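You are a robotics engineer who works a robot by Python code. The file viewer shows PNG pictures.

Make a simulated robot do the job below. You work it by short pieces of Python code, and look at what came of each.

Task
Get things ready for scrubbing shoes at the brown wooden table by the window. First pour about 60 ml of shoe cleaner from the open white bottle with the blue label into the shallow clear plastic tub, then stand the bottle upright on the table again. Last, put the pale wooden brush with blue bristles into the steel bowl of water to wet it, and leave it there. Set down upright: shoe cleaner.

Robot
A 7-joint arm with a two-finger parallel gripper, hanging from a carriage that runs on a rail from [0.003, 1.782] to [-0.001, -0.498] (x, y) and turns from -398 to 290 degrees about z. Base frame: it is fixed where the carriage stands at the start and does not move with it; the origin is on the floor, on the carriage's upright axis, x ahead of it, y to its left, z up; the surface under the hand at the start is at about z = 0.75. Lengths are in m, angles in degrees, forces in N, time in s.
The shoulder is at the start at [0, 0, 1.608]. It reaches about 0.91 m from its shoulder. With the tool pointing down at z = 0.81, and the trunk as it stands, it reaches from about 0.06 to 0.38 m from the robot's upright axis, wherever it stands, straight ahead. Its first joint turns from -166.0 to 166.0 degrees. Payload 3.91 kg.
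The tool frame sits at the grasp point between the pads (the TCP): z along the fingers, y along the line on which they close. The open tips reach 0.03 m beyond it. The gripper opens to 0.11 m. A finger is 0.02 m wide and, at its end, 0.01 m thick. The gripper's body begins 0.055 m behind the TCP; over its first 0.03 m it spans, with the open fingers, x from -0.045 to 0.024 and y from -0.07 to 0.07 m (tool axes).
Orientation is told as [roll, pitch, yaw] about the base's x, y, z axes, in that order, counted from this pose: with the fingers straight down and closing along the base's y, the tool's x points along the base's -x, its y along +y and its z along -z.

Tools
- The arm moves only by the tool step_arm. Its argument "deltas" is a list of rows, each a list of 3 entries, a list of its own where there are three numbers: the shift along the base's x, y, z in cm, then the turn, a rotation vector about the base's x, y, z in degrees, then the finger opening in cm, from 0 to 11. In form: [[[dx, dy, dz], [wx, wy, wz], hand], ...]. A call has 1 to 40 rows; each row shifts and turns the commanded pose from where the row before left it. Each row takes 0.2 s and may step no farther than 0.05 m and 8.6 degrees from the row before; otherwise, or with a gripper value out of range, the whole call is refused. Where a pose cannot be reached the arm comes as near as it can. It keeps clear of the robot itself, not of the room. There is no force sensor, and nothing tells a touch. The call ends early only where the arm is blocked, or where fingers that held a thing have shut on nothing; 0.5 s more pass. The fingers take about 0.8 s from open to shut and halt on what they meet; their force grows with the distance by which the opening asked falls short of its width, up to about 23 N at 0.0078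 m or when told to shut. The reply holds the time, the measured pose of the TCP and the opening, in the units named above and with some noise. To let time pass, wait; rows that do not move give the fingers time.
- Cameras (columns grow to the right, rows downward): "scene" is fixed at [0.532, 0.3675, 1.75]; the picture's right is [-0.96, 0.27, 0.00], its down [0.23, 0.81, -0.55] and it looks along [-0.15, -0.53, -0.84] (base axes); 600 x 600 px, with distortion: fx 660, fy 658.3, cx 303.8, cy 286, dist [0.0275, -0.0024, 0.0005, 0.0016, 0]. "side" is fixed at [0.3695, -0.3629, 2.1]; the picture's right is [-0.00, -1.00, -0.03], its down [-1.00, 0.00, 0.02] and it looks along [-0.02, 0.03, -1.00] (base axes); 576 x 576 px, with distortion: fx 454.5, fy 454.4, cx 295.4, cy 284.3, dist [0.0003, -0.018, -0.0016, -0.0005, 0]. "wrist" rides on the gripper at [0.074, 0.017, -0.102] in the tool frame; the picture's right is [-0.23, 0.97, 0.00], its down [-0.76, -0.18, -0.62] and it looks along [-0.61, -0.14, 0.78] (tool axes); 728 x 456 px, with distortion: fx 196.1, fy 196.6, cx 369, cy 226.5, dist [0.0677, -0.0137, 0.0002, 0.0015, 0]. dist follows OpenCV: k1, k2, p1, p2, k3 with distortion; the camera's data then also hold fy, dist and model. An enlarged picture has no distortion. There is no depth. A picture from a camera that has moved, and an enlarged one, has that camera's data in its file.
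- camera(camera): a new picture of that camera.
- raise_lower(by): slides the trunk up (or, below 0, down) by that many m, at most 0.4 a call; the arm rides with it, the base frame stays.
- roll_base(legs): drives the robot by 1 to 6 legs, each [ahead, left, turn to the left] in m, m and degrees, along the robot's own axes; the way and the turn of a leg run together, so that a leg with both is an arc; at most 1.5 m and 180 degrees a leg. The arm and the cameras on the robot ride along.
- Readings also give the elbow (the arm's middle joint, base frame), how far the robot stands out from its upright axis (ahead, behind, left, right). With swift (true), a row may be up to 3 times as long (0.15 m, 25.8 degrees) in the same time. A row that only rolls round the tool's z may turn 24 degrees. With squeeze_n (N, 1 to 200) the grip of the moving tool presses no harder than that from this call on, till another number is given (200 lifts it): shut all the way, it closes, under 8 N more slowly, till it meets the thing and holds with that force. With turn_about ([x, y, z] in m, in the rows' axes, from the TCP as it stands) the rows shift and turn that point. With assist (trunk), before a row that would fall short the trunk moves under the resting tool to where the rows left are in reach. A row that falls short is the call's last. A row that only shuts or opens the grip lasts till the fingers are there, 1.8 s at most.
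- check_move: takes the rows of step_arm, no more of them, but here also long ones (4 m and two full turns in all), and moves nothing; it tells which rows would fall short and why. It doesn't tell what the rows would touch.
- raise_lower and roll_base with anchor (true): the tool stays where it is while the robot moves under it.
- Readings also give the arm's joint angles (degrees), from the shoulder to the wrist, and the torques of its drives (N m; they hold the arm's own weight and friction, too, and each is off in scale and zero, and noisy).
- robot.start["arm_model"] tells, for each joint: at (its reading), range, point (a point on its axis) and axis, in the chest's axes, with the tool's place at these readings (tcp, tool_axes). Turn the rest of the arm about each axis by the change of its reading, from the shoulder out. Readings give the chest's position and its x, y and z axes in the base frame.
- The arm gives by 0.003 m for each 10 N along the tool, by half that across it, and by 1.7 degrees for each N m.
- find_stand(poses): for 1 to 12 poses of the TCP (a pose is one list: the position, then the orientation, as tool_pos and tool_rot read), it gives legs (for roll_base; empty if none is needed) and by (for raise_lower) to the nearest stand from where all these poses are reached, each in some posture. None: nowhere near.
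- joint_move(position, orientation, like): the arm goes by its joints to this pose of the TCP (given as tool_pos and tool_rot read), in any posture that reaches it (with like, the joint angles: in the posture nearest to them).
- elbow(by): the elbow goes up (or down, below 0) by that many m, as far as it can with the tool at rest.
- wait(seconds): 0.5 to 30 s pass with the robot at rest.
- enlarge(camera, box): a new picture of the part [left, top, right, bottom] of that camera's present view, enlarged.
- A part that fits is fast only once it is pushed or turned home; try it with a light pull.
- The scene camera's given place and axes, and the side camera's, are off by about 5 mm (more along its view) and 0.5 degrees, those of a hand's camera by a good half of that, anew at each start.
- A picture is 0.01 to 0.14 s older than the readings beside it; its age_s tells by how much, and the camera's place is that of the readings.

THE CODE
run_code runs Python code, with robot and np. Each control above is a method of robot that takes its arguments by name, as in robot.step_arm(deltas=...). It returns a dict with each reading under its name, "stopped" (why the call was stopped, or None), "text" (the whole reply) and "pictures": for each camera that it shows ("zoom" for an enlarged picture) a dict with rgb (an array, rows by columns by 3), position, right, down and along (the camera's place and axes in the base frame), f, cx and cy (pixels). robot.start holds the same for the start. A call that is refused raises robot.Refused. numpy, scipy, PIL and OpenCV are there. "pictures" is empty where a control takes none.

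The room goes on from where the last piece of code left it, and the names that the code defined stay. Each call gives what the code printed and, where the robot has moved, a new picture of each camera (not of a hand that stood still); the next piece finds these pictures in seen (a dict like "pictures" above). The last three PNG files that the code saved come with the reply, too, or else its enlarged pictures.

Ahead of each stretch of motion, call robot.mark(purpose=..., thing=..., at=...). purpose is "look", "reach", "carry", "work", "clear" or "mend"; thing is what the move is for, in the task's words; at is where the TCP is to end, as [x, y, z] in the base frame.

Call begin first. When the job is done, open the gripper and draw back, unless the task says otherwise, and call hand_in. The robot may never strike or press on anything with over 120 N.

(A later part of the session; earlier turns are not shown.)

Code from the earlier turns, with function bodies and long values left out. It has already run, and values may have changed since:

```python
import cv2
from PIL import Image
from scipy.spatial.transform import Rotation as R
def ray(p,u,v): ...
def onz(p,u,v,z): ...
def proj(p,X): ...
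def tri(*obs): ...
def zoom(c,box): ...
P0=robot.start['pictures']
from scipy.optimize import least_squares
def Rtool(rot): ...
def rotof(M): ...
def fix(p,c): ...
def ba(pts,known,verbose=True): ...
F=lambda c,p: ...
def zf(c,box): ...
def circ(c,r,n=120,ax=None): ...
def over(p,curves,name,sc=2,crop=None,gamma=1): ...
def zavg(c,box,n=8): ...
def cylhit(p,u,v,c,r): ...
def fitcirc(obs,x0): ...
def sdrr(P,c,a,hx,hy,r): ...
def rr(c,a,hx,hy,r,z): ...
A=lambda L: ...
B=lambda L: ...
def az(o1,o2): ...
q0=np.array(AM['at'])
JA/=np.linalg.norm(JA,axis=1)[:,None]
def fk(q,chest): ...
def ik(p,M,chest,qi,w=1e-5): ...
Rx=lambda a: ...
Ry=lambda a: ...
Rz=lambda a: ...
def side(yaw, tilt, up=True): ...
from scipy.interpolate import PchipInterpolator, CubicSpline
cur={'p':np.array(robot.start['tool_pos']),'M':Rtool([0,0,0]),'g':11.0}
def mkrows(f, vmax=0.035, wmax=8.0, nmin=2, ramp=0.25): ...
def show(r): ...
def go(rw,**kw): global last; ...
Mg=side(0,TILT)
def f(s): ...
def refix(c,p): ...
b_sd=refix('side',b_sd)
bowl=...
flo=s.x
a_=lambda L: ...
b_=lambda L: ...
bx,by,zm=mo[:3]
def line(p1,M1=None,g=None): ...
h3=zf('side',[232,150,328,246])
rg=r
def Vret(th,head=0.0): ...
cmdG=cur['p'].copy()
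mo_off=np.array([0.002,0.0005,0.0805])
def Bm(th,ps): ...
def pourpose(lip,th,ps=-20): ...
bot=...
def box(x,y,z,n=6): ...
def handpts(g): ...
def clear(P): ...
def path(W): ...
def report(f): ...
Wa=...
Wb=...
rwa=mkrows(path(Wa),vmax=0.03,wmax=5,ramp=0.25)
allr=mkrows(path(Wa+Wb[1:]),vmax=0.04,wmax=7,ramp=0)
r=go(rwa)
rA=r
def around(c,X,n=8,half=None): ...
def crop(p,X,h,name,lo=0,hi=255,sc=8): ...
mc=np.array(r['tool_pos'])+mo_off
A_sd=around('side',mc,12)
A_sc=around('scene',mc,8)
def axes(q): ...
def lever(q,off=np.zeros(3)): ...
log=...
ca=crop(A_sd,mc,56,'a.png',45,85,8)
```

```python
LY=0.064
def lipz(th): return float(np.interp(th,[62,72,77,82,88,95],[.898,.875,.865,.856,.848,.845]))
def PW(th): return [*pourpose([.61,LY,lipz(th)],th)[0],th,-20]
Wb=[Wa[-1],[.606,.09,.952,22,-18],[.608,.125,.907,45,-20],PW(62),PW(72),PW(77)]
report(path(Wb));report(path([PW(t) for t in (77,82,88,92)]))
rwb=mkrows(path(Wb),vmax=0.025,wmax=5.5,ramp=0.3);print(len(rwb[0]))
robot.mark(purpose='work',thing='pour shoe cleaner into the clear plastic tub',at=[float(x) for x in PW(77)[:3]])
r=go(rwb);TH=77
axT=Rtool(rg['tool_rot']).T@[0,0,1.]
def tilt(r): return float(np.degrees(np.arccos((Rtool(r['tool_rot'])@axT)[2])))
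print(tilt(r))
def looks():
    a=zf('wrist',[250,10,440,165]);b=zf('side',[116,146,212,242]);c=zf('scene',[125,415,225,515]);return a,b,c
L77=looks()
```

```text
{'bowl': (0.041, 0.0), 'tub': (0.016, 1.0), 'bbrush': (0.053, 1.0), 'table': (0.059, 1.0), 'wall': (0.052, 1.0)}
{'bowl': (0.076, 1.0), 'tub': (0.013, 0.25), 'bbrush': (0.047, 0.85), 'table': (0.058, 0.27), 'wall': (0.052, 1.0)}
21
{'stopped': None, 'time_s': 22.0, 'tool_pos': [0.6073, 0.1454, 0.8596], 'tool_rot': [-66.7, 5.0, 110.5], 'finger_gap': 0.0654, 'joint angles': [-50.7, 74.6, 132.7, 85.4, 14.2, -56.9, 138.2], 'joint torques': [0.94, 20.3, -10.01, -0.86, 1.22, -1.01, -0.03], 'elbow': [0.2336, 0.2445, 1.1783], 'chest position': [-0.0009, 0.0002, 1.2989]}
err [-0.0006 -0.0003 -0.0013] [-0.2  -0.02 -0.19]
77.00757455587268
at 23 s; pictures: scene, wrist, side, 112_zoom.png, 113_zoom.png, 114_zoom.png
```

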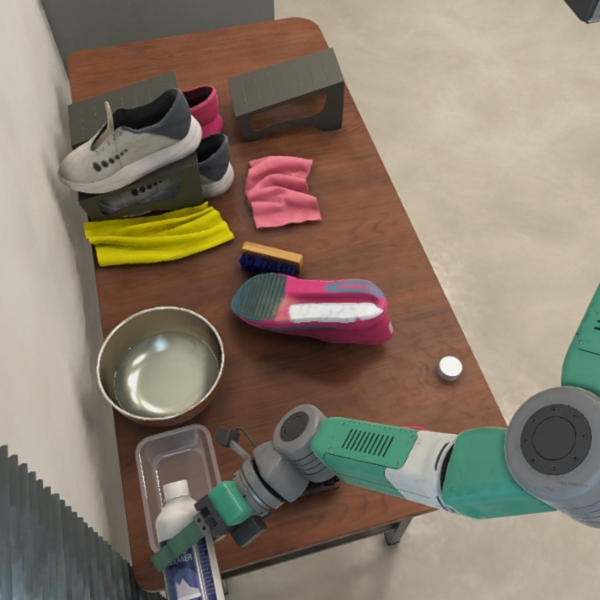

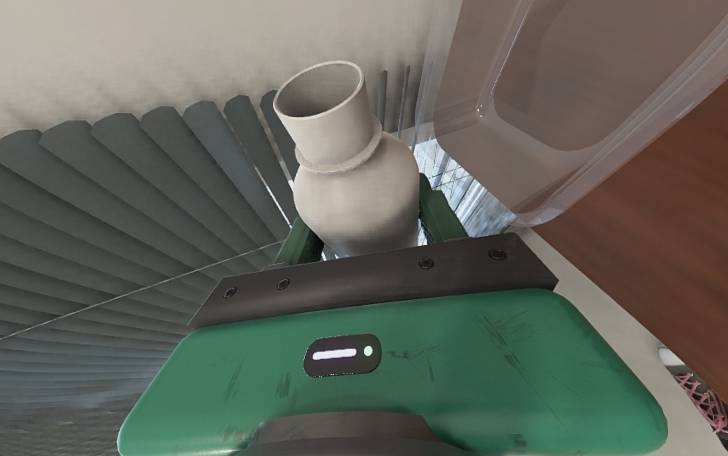

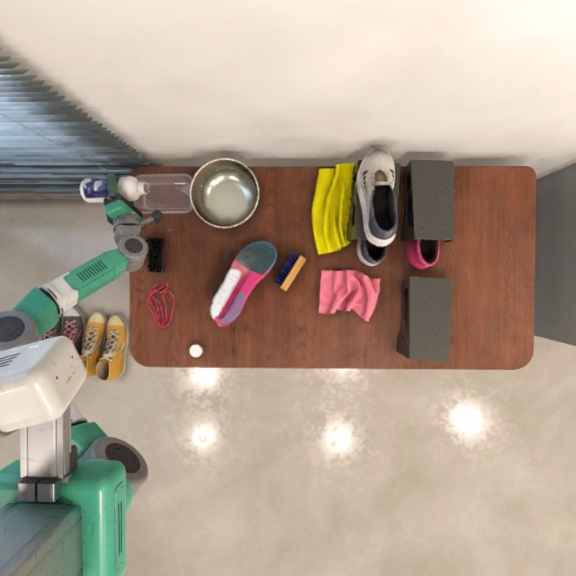

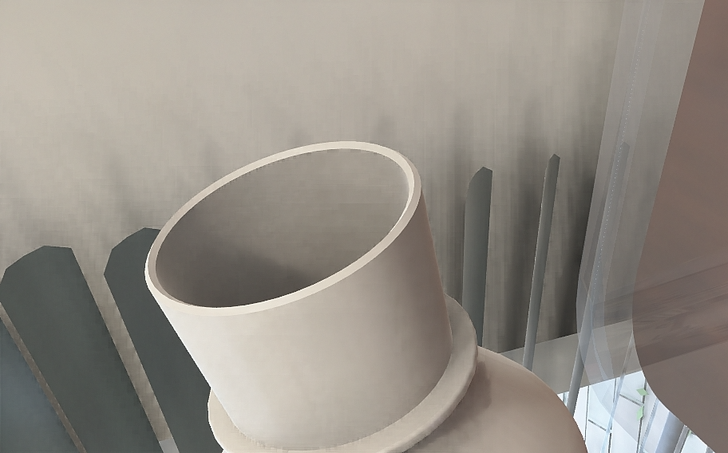

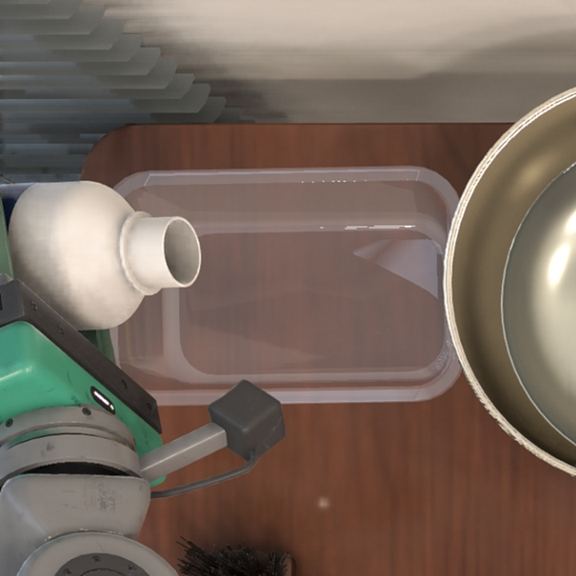

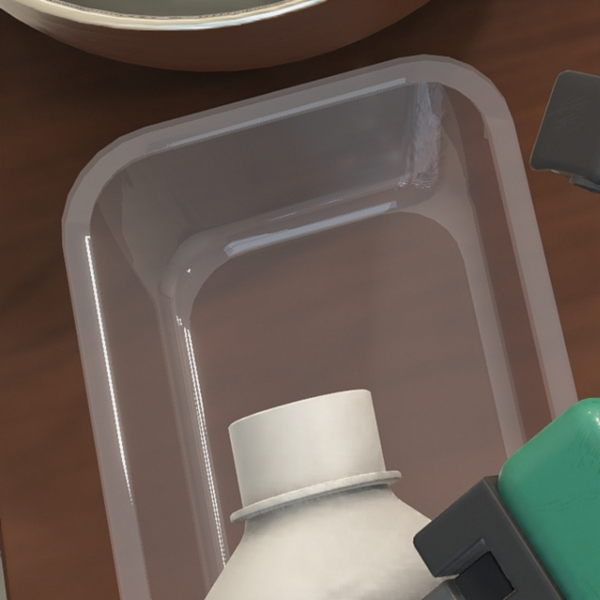

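```python
ref_w=zavg('wrist',[440,0,690,200],3);ref_sc=zavg('scene',[125,415,225,515],4);ref_sd=zavg('side',[116,146,212,242],4)
def tiltto(th,rate):
    global TH
    t0=TH;g=cur['g']
    f=lambda s:(*pourpose([.61,LY,lipz(t0+(th-t0)*s)],t0+(th-t0)*s),g)
    r=go(mkrows(f,wmax=rate,ramp=0.2,nmin=1));TH=th;print('tilt',tilt(r));return r
r=tiltto(82,1.1)
L82=looks()
```

```text
{'stopped': None, 'time_s': 24.6, 'tool_pos': [0.6078, 0.1447, 0.8577], 'tool_rot': [-68.4, 0.0, 110.4], 'finger_gap': 0.0654, 'joint angles': [-48.7, 74.4, 133.9, 84.3, 14.0, -60.2, 140.9], 'joint torques': [1.16, 20.58, -9.95, -1.06, 1.06, -1.23, 0.04], 'elbow': [0.2444, 0.2323, 1.1789], 'chest position': [-0.0008, 0.0001, 1.2989]}
err [-0.0001 -0.001  -0.0014] [ 0.07  0.16 -0.21]
tilt 82.28492037435055
at 25 s; pictures: scene, wrist, side, 128_zoom.png, 129_zoom.png, 130_zoom.png
```

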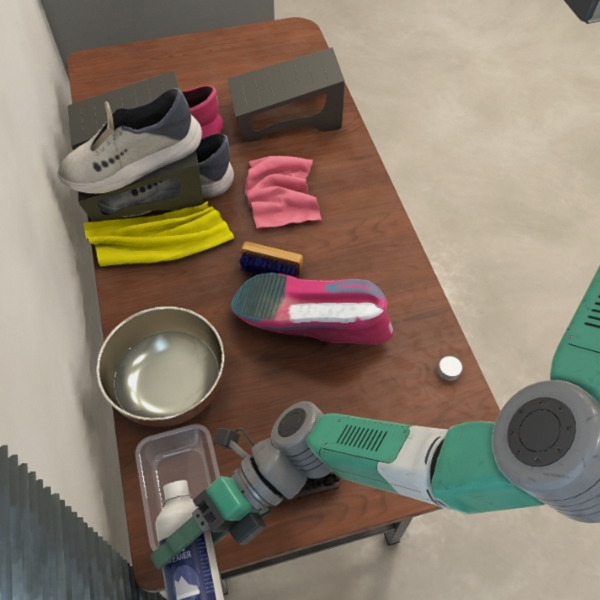

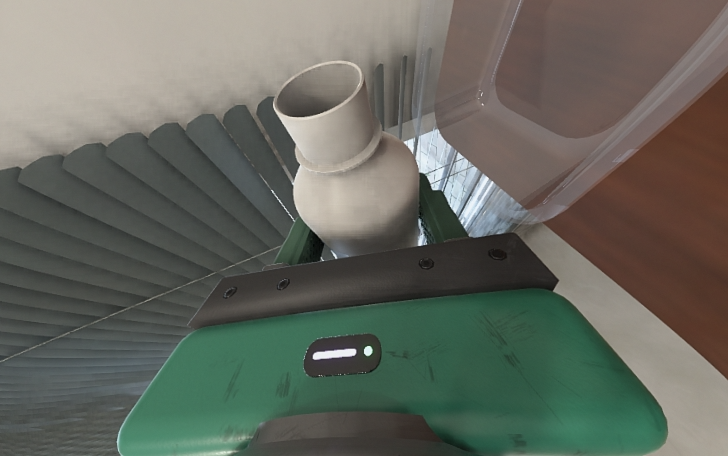

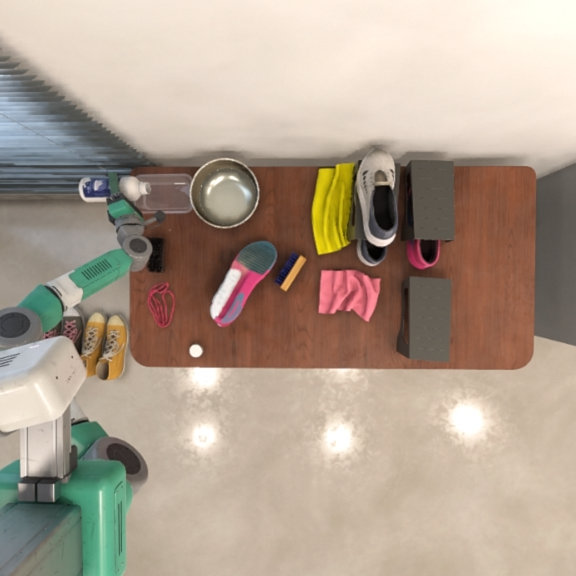

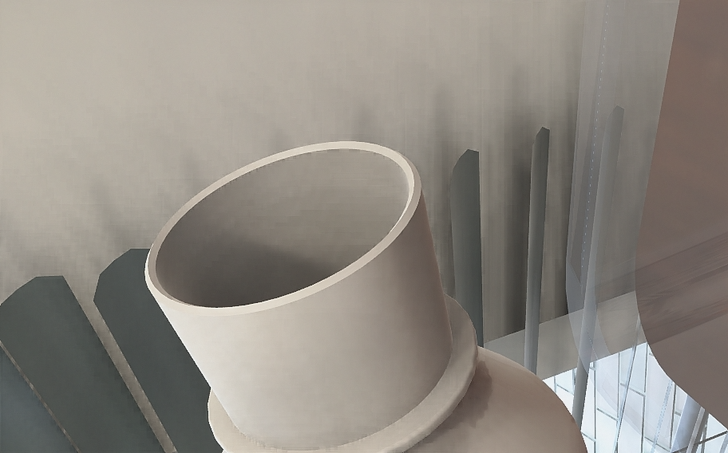

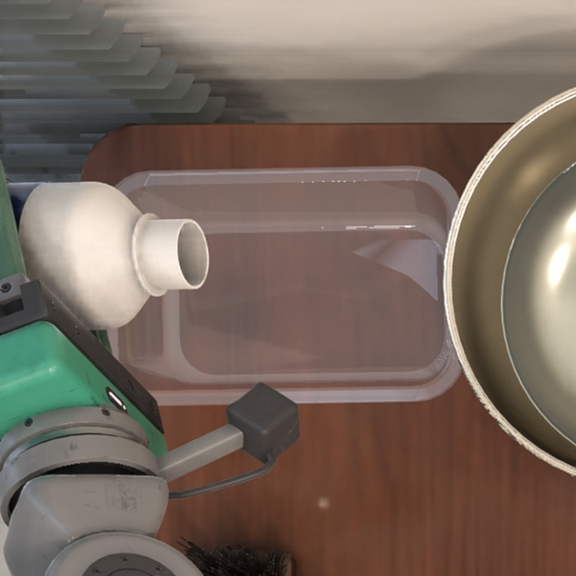

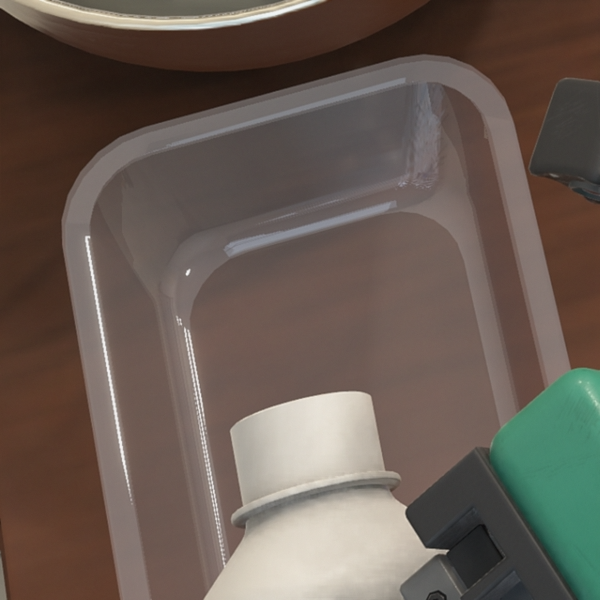

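```python
r=tiltto(84.5,0.7)
L84=looks()
```

```text
{'stopped': None, 'time_s': 26.5, 'tool_pos': [0.6057, 0.1449, 0.8575], 'tool_rot': [-69.4, -2.0, 110.4], 'finger_gap': 0.0654, 'joint angles': [-48.2, 74.5, 134.4, 84.2, 14.1, -61.7, 142.0], 'joint torques': [1.54, 19.79, -9.77, -1.23, 1.18, -1.27, 0.0], 'elbow': [0.2426, 0.232, 1.1772], 'chest position': [-0.0009, 0.0001, 1.2989]}
err [-0.0022 -0.0006 -0.0018] [-0.2  -0.07 -0.23]
tilt 84.50915501132894
at 27 s; pictures: scene, wrist, side, 133_zoom.png, 134_zoom.png, 135_zoom.png
```

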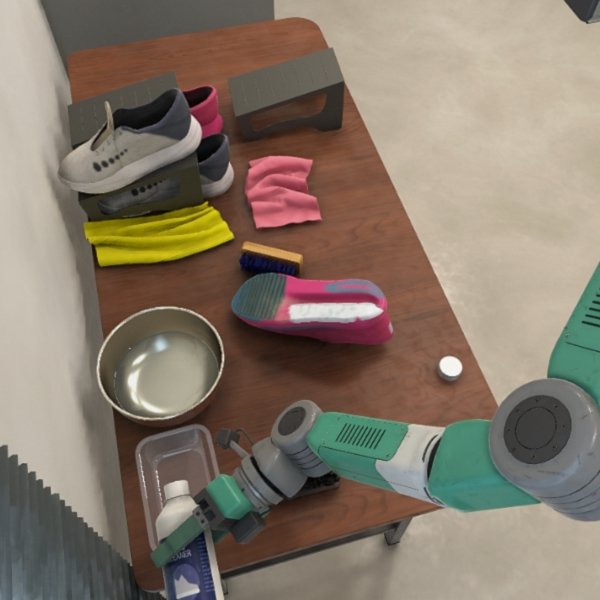

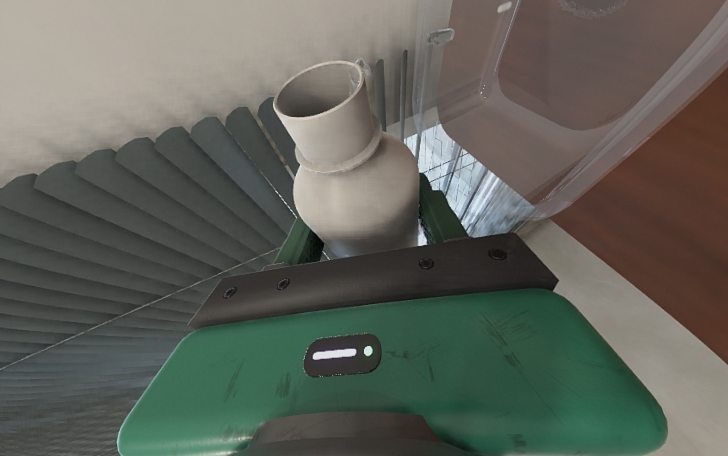

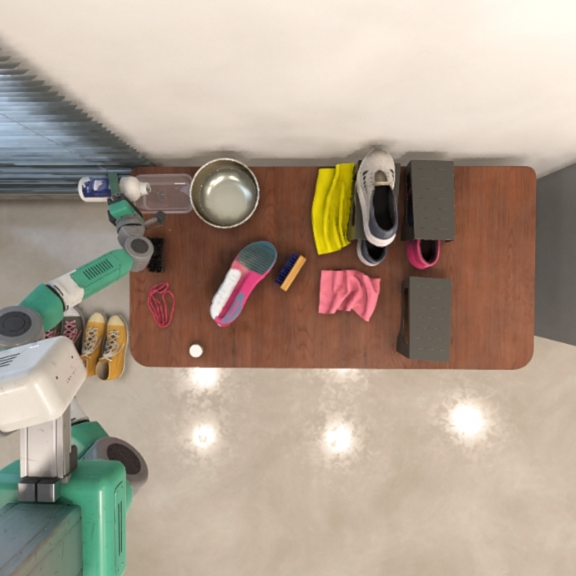

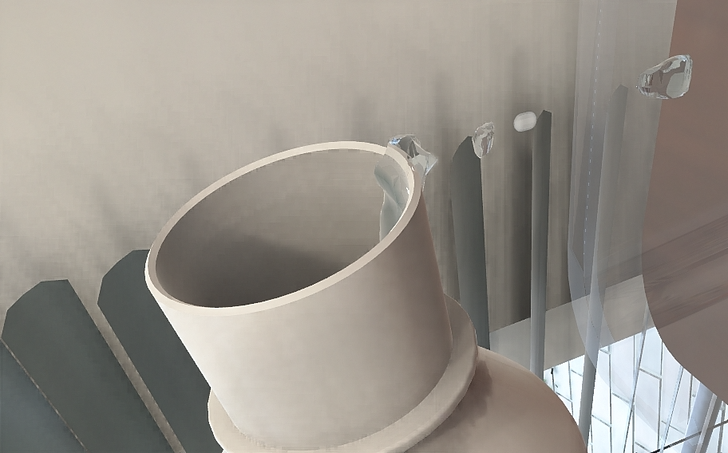

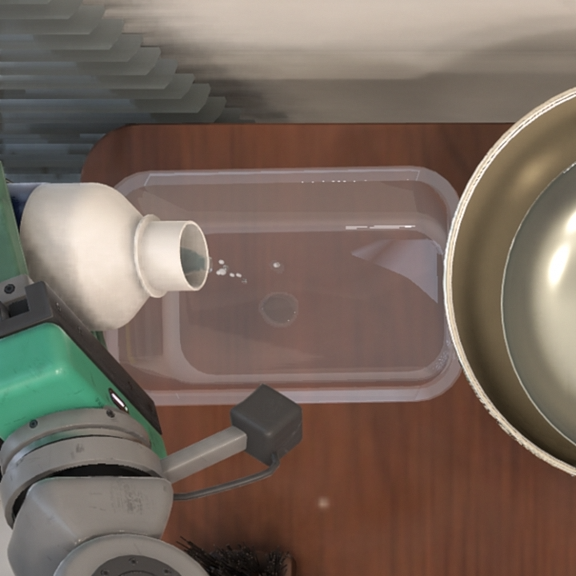

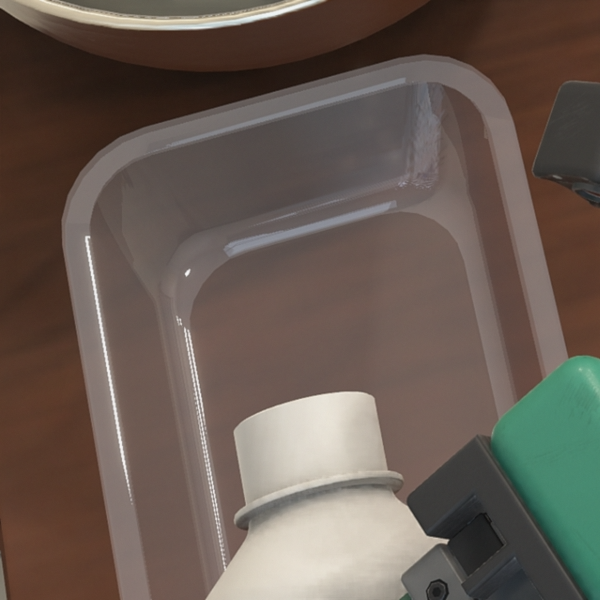

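```python
r84=r
x=robot.camera(camera='wrist');print(x.get('time_s'),x['text'][:200])
L84b=looks()
def strip(Ls,name):
    Image.fromarray(np.hstack([cv2.resize(L['rgb'][110:270,340:460],None,fx=4,fy=4,interpolation=cv2.INTER_CUBIC) for L in Ls])).save(name)
strip([L84[0],L84b[0]],'a.png');Image.fromarray(L84b[1]['rgb']).save('b.png');Image.fromarray(L84b[0]['rgb']).save('c.png')
```

```text
None taken
at 30 s; pictures: a.png, b.png, c.png
```

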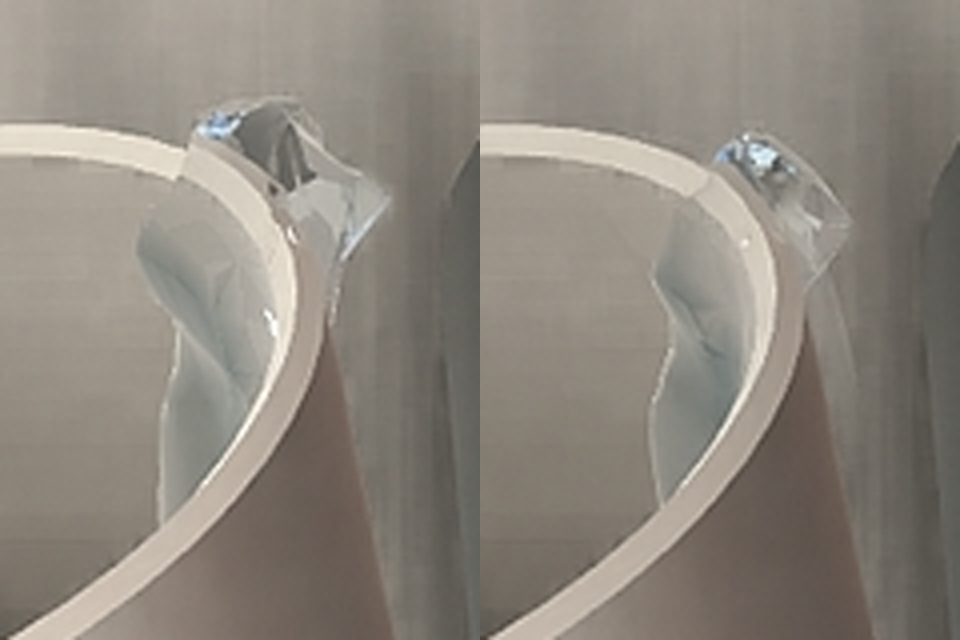

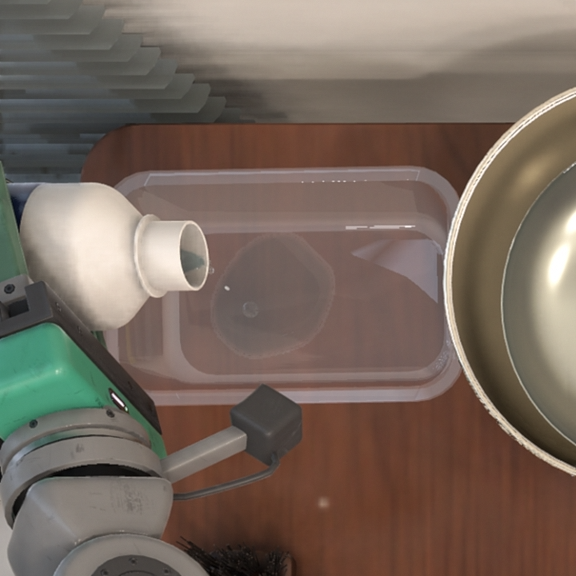

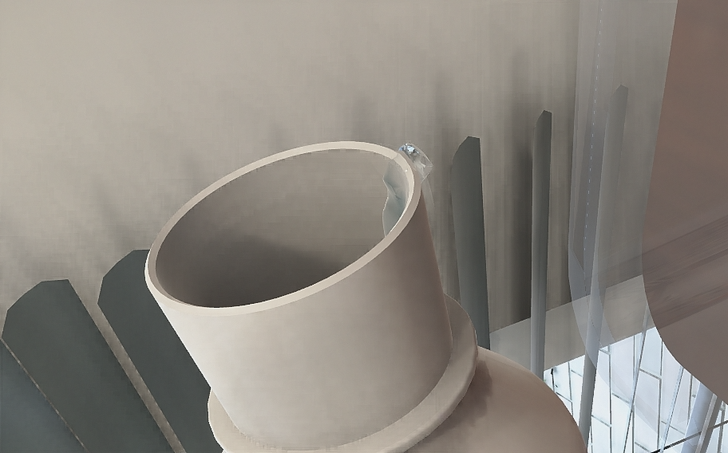

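```python
r=tiltto(87.5,0.9)
L87=looks()
strip([L84[0],L84b[0],L87[0]],'a.png');Image.fromarray(L87[1]['rgb']).save('b.png');Image.fromarray(L87[2]['rgb']).save('c.png')
```

```text
{'stopped': None, 'time_s': 33.6, 'tool_pos': [0.6055, 0.1447, 0.858], 'tool_rot': [-70.3, -4.8, 110.4], 'finger_gap': 0.0654, 'joint angles': [-47.1, 74.6, 135.1, 83.8, 13.7, -63.5, 143.8], 'joint torques': [1.1, 19.89, -9.62, -1.21, 1.19, -1.24, -0.04], 'elbow': [0.2485, 0.2279, 1.1792], 'chest position': [-0.001, 0.0001, 1.2989]}
err [-0.0024 -0.0004 -0.0016] [-0.27  0.07 -0.28]
tilt 87.44586291189239
at 34 s; pictures: scene, wrist, side, a.png, b.png, c.png
```

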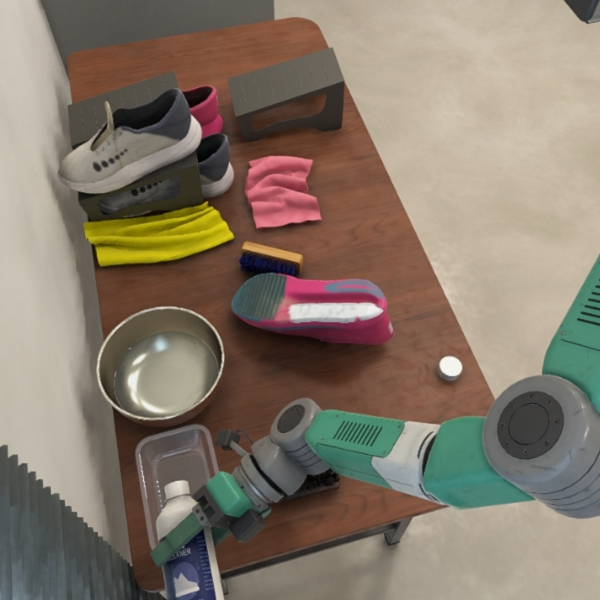

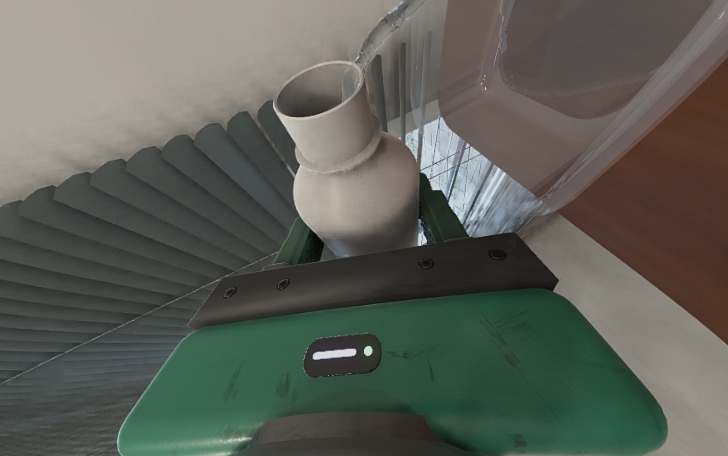

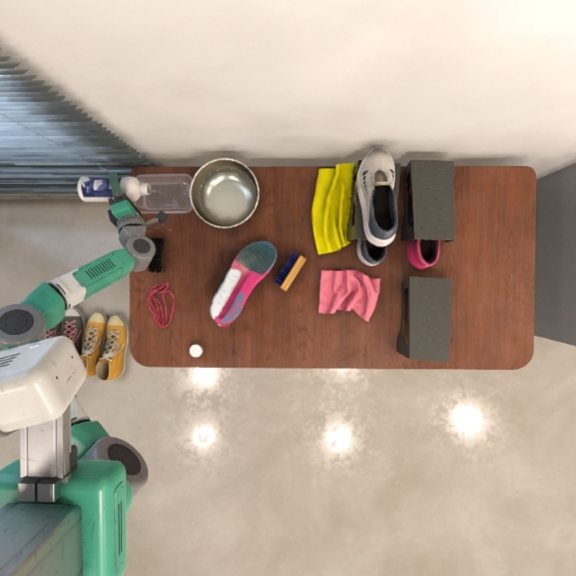

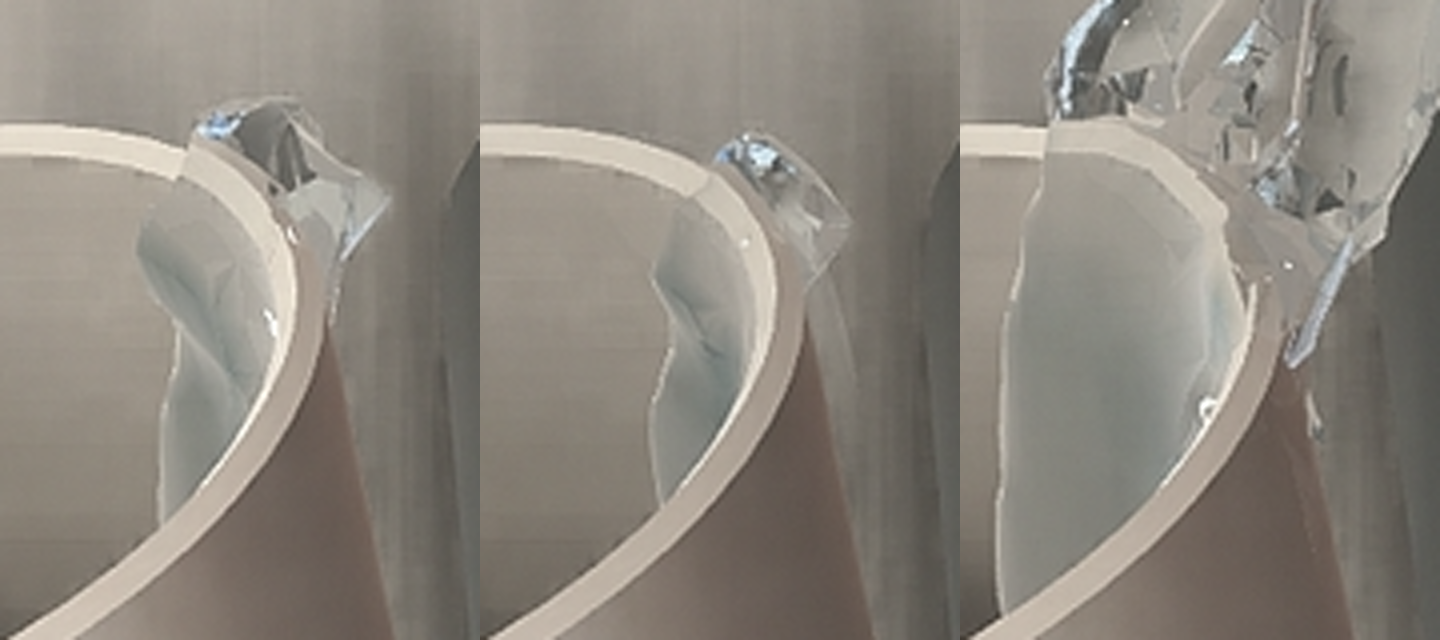

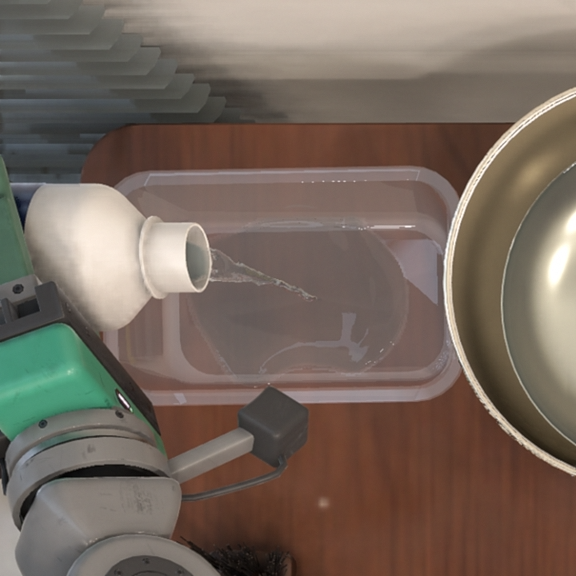

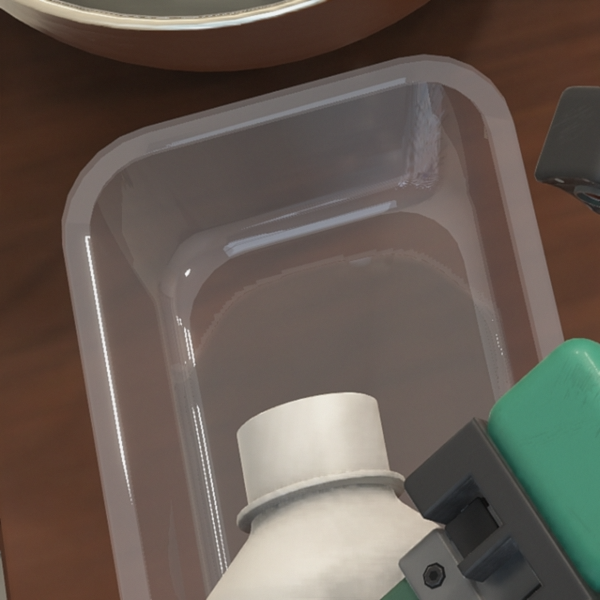

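```python
r87=r
L87b=looks();w87=zf('wrist',[440,0,690,200])
strip([L84[0],L84b[0],L87b[0]],'a.png');Image.fromarray(np.hstack([L87b[1]['rgb'],L87b[2]['rgb'][:576]])).save('b.png');Image.fromarray(w87['rgb']).save('c.png')
```

```text
at 37 s; pictures: a.png, b.png, c.png
```

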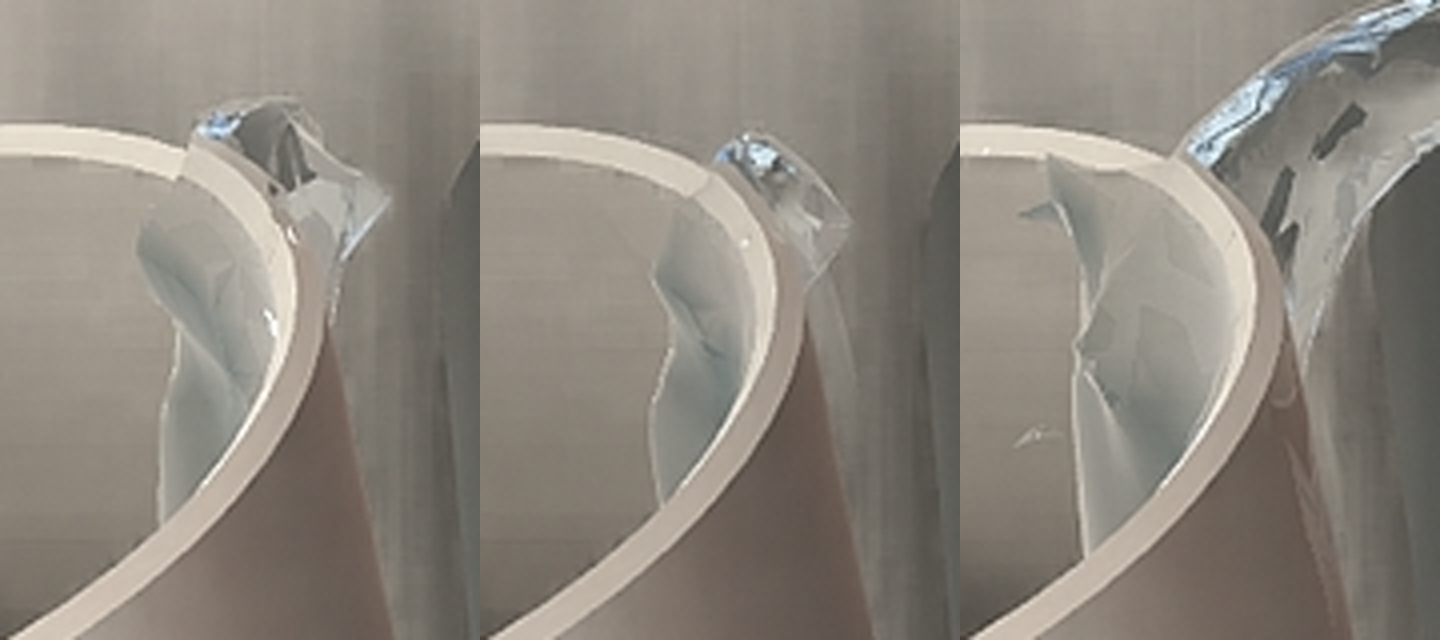

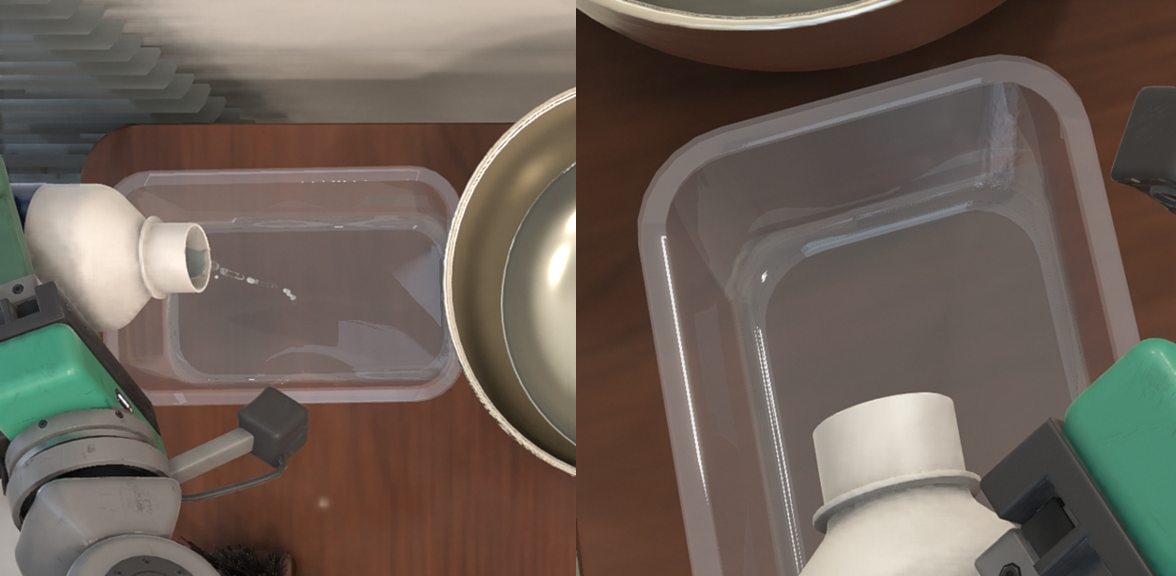

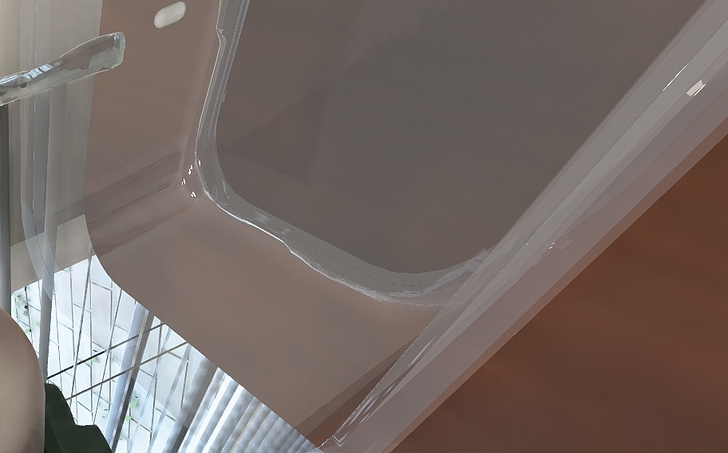

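```python
L87c=looks();w87c=zf('wrist',[440,0,690,200])
strip([L84[0],L84b[0],L87c[0]],'a.png');Image.fromarray(np.hstack([L87c[1]['rgb'],L87c[2]['rgb'][:576]])).save('b.png');Image.fromarray(w87c['rgb']).save('c.png')
def head(p,r,uv):
    a=Rtool(r['tool_rot'])@axT
    E=[(156,265),(409,185),(345,149),(215,307),(250,175),(330,275)]
    def res(c):
        o=[]
        for u,v in E:
            O,d=ray(p,u,v);X=O+d*((c-O)@a)/(d@a);o.append(np.linalg.norm(X-c)-.0142)
        return o
    c=least_squares(res,np.array(r['tool_pos'])+.08*a,x_scale=.001).x
    lz=c[2]-.0142*np.sqrt(1-a[2]**2);out=[]
    for u,v in uv:
        O,d=ray(p,340+u/4,110+v/4);Pp=np.eye(3)-np.outer(a,a);o=Pp@(O-c);e=Pp@d
        t=(-o@e+np.sqrt((o@e)**2-(e@e)*(o@o-.0142**2)))/(e@e);h=(O+t*d)[2]-lz;out.append((round(h*1000,2),round(Vret(tilt(r),h),1)))
    return out
print(head(L84[0],r84,[(162,420),(160,510)]),head(L84b[0],r84,[(170,420),(178,495)]),head(L87[0],r87,[(43,420),(38,560)]),head(L87b[0],r87,[(114,420),(121,540)]),sep='\n')
```

```text
[(np.float64(0.93), 216.9), (np.float64(1.23), 219.9)]
[(np.float64(0.77), 215.3), (np.float64(0.8), 215.5)]
[(np.float64(4.0), 193.8), (np.float64(5.13), 205.5)]
[(np.float64(2.27), 176.0), (np.float64(2.76), 181.0)]
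at 40 s; pictures: a.png, b.png, c.png
```

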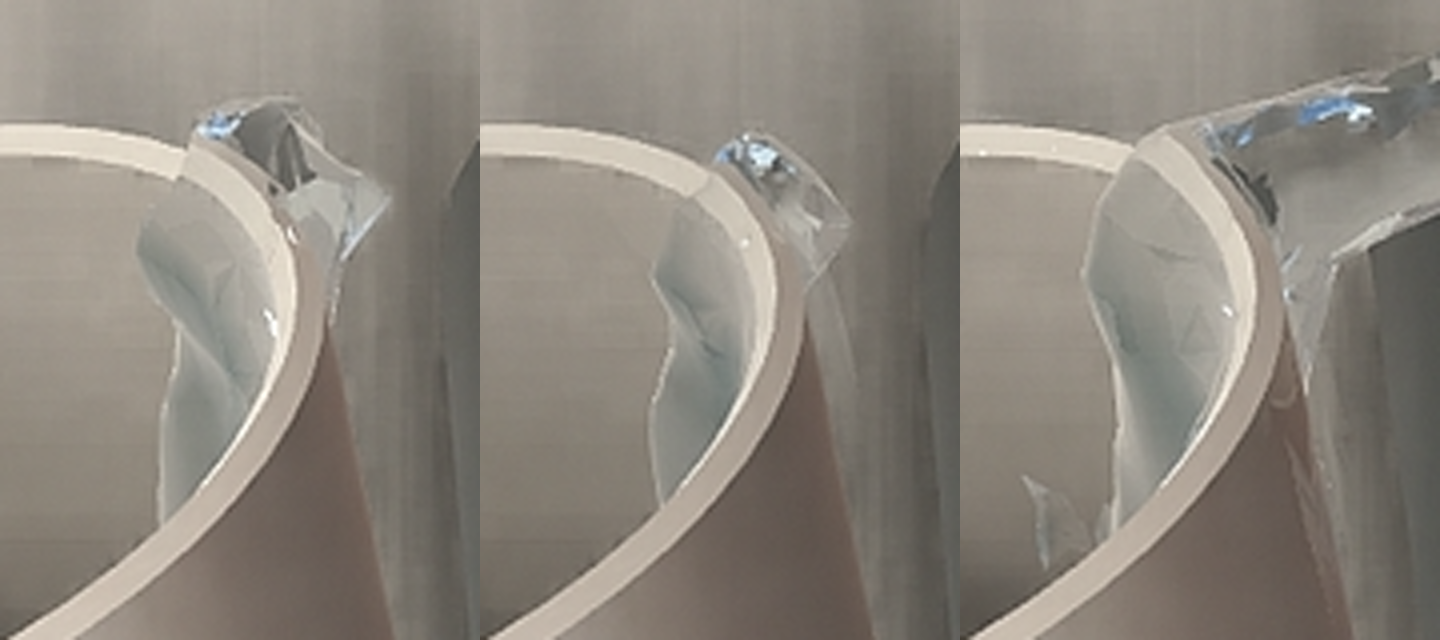

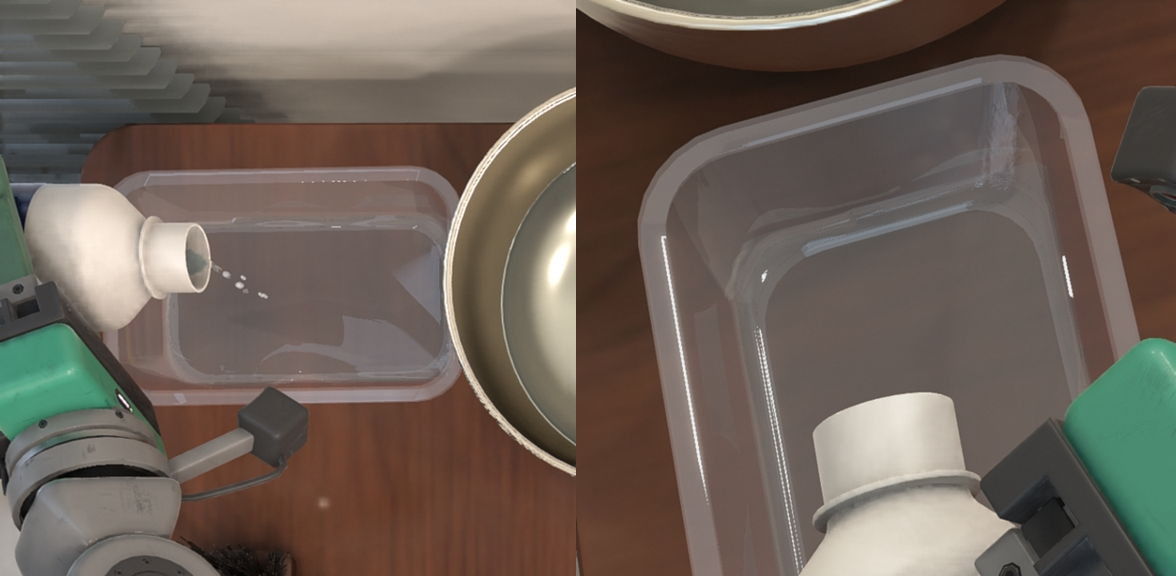

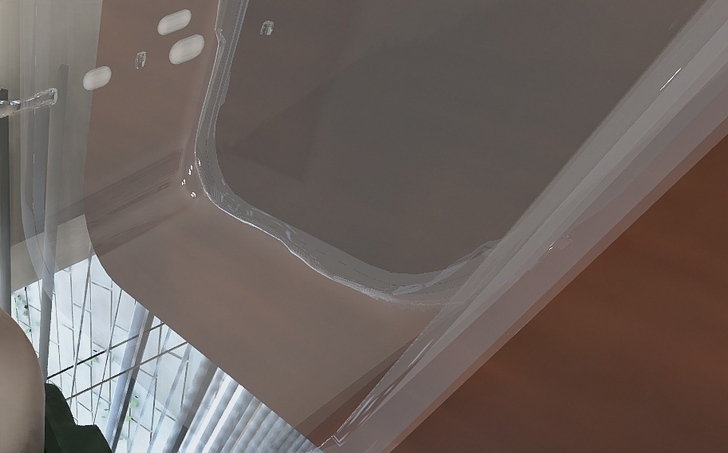

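```python
L87d=looks();w87d=zf('wrist',[440,0,690,200])
strip([L84[0],L84b[0],L87d[0]],'a.png')
print(head(L87c[0],r87,[(157,420),(158,515)]))
def tiltq(r): return float(np.degrees(np.arccos((fk(np.array(r['joint angles']),np.zeros(3))[1]@axT)[2])))
print(tiltq(r84),tiltq(r87))
for u,v in [(250,224),(310,266),(345,285),(201,120),(212,70)]:
    print([(z,round(sdrr(onz(w87c,u,v,flo[6]+z/1000),flo[:2],*flo[2:6])*1000,1)) for z in (0,3,5,7)])
for u,v in [(270,213),(330,247),(219,120),(232,50)]: print('floor edge',round(sdrr(onz(w87c,u,v,flo[6]),flo[:2],*flo[2:6])*1000,1))
def st(im,lo=70,hi=150,sc=2): return cv2.resize((np.clip((im.astype(np.float32)-lo)/(hi-lo),0,1)*255),None,fx=sc,fy=sc,interpolation=cv2.INTER_CUBIC).clip(0,255).astype(np.uint8)
Image.fromarray(np.vstack([st(ref_sc['rgb'][130:370,120:540]),st(L87d[2]['rgb'][130:370,120:540])])).save('b.png')
Image.fromarray(st(w87d['rgb'][0:340,0:520])).save('c.png')
```

```text
[(np.float64(1.33), 166.6), (np.float64(1.74), 170.7)]
84.4702578408095 87.51176545578907
[(0, np.float64(5.7)), (3, np.float64(3.7)), (5, np.float64(2.3)), (7, np.float64(0.9))]
[(0, np.float64(7.6)), (3, np.float64(5.5)), (5, np.float64(4.1)), (7, np.float64(2.7))]
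[(0, np.float64(7.5)), (3, np.float64(5.4)), (5, np.float64(4.0)), (7, np.float64(2.6))]
[(0, np.float64(6.0)), (3, np.float64(2.9)), (5, np.float64(0.8)), (7, np.float64(-1.2))]
[(0, np.float64(6.0)), (3, np.float64(3.2)), (5, np.float64(1.3)), (7, np.float64(-0.6))]
floor edge 1.2
floor edge 1.8
floor edge -0.1
floor edge 1.6
at 43 s; pictures: a.png, b.png, c.png
```

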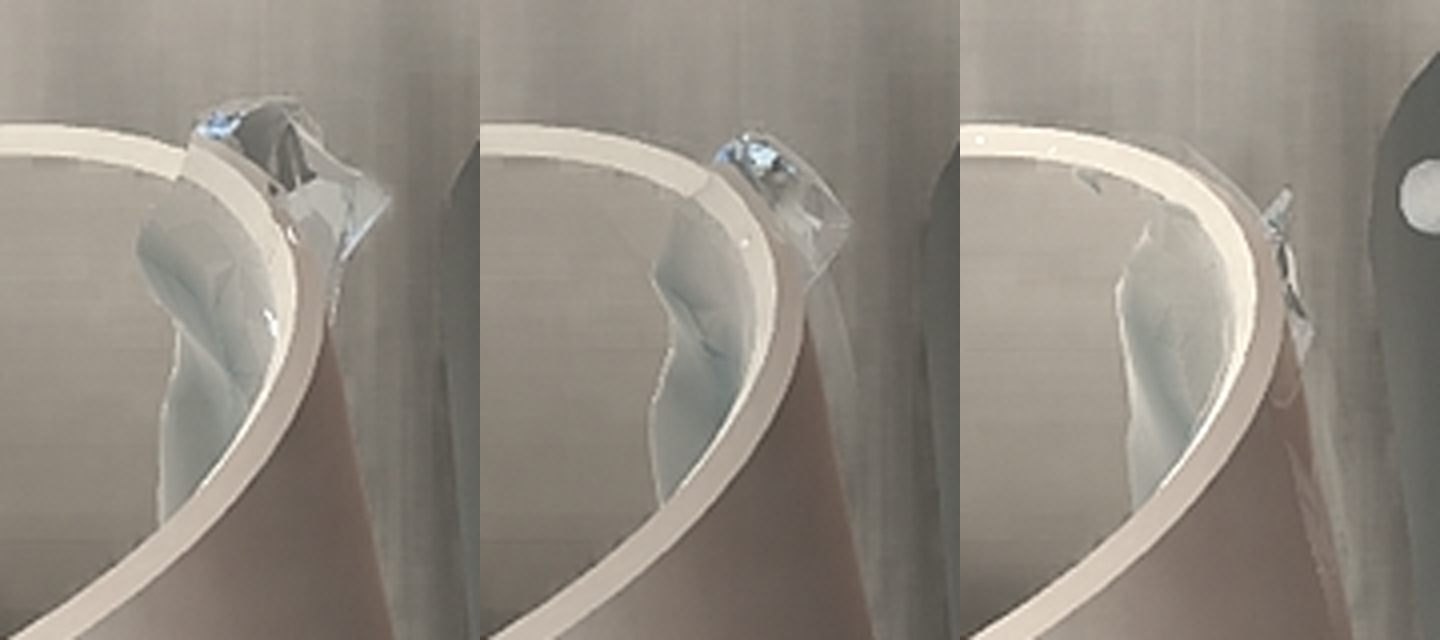

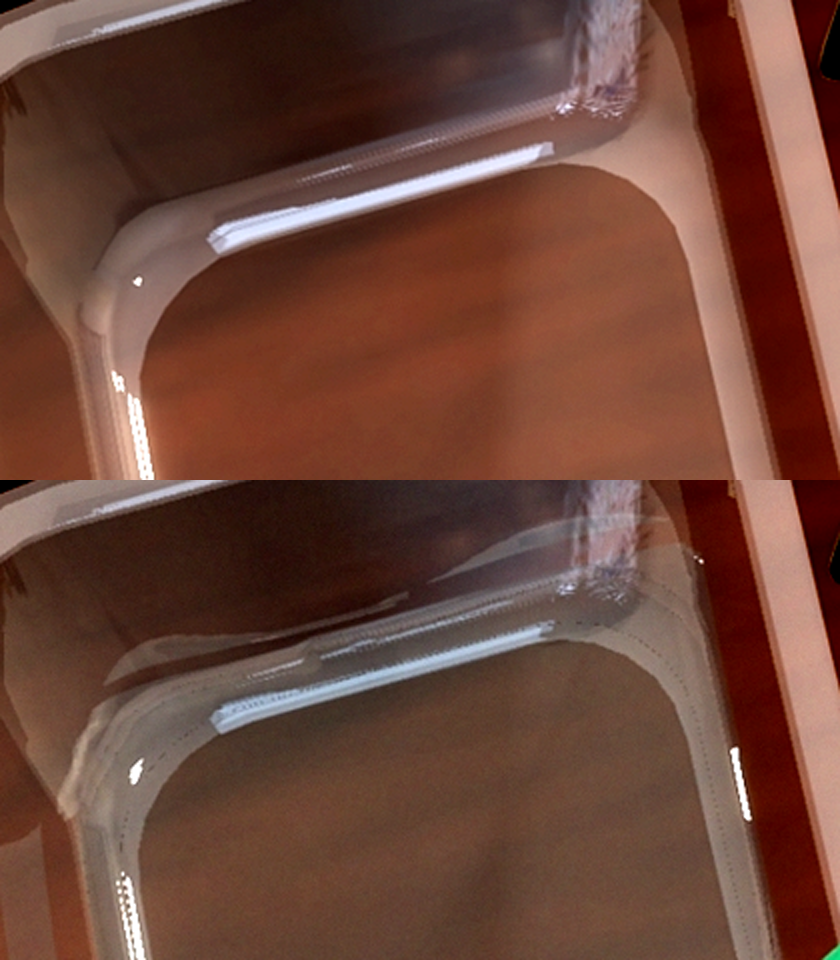

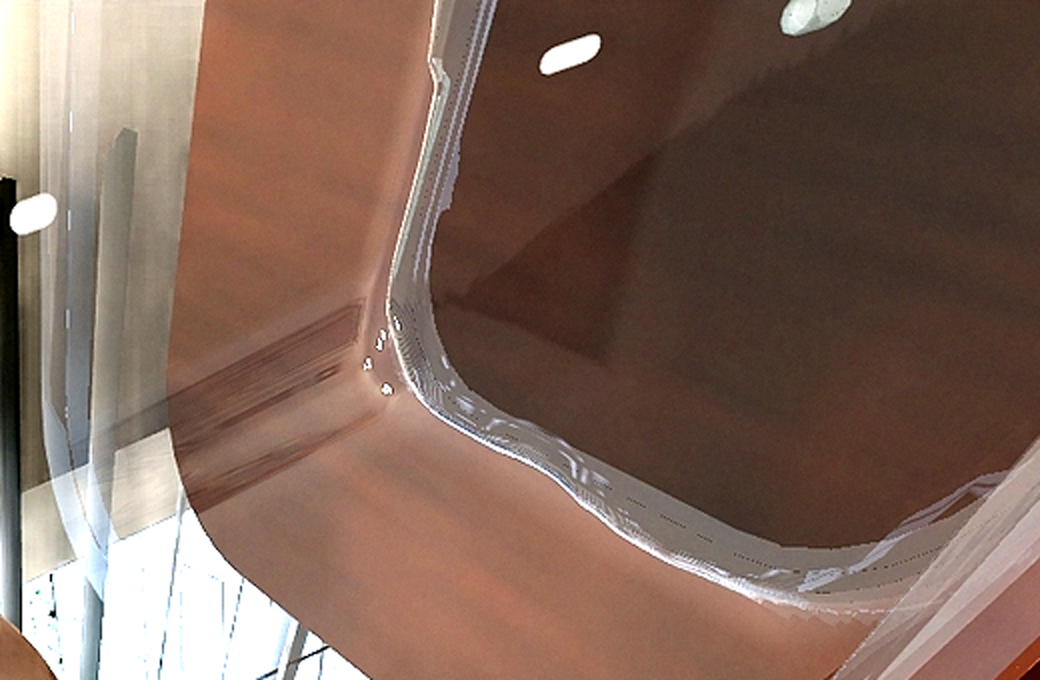

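```python
L87e=looks()
strip([L84[0],L84b[0],L87e[0]],'a.png')
print(head(L87d[0],r87,[(168,420),(172,500)]))
def tint(p,ref):
    a=cv2.GaussianBlur(p['rgb'].astype(float),(0,0),1.5);b=cv2.GaussianBlur(ref['rgb'].astype(float),(0,0),1.5)
    return np.log(a[...,2]/a[...,0])-np.log(b[...,2]/b[...,0])
ims=[]
for L in (L84b,L87,L87b,L87c,L87d,L87e):
    t=tint(L[1],L82[1]);print(t[310:340,225:245].mean().round(4),t[240:260,280:320].mean().round(4),tint(L[2],L82[2])[300:360,280:420].mean().round(4))
    ims.append(cv2.applyColorMap((np.clip(t[170:410,130:470]/0.2,0,1)*255).astype(np.uint8),cv2.COLORMAP_JET)[...,::-1])
Image.fromarray(np.vstack([np.hstack(ims[:3]),np.hstack(ims[3:])])).save('b.png')
Image.fromarray(np.hstack([cv2.applyColorMap((np.clip(tint(L[2],L82[2])/0.2,0,1)*255).astype(np.uint8),cv2.COLORMAP_JET)[...,::-1] for L in (L87,L87e)])).save('c.png')
```

```text
[(np.float64(1.11), 164.4), (np.float64(1.36), 166.9)]
0.0825 0.0805 -0.0001
0.0862 0.107 0.0996
0.0936 0.1124 0.1042
0.0947 0.1141 0.1068
0.0968 0.1162 0.1081
0.094 0.1176 0.1086
at 45 s; pictures: a.png, b.png, c.png
```

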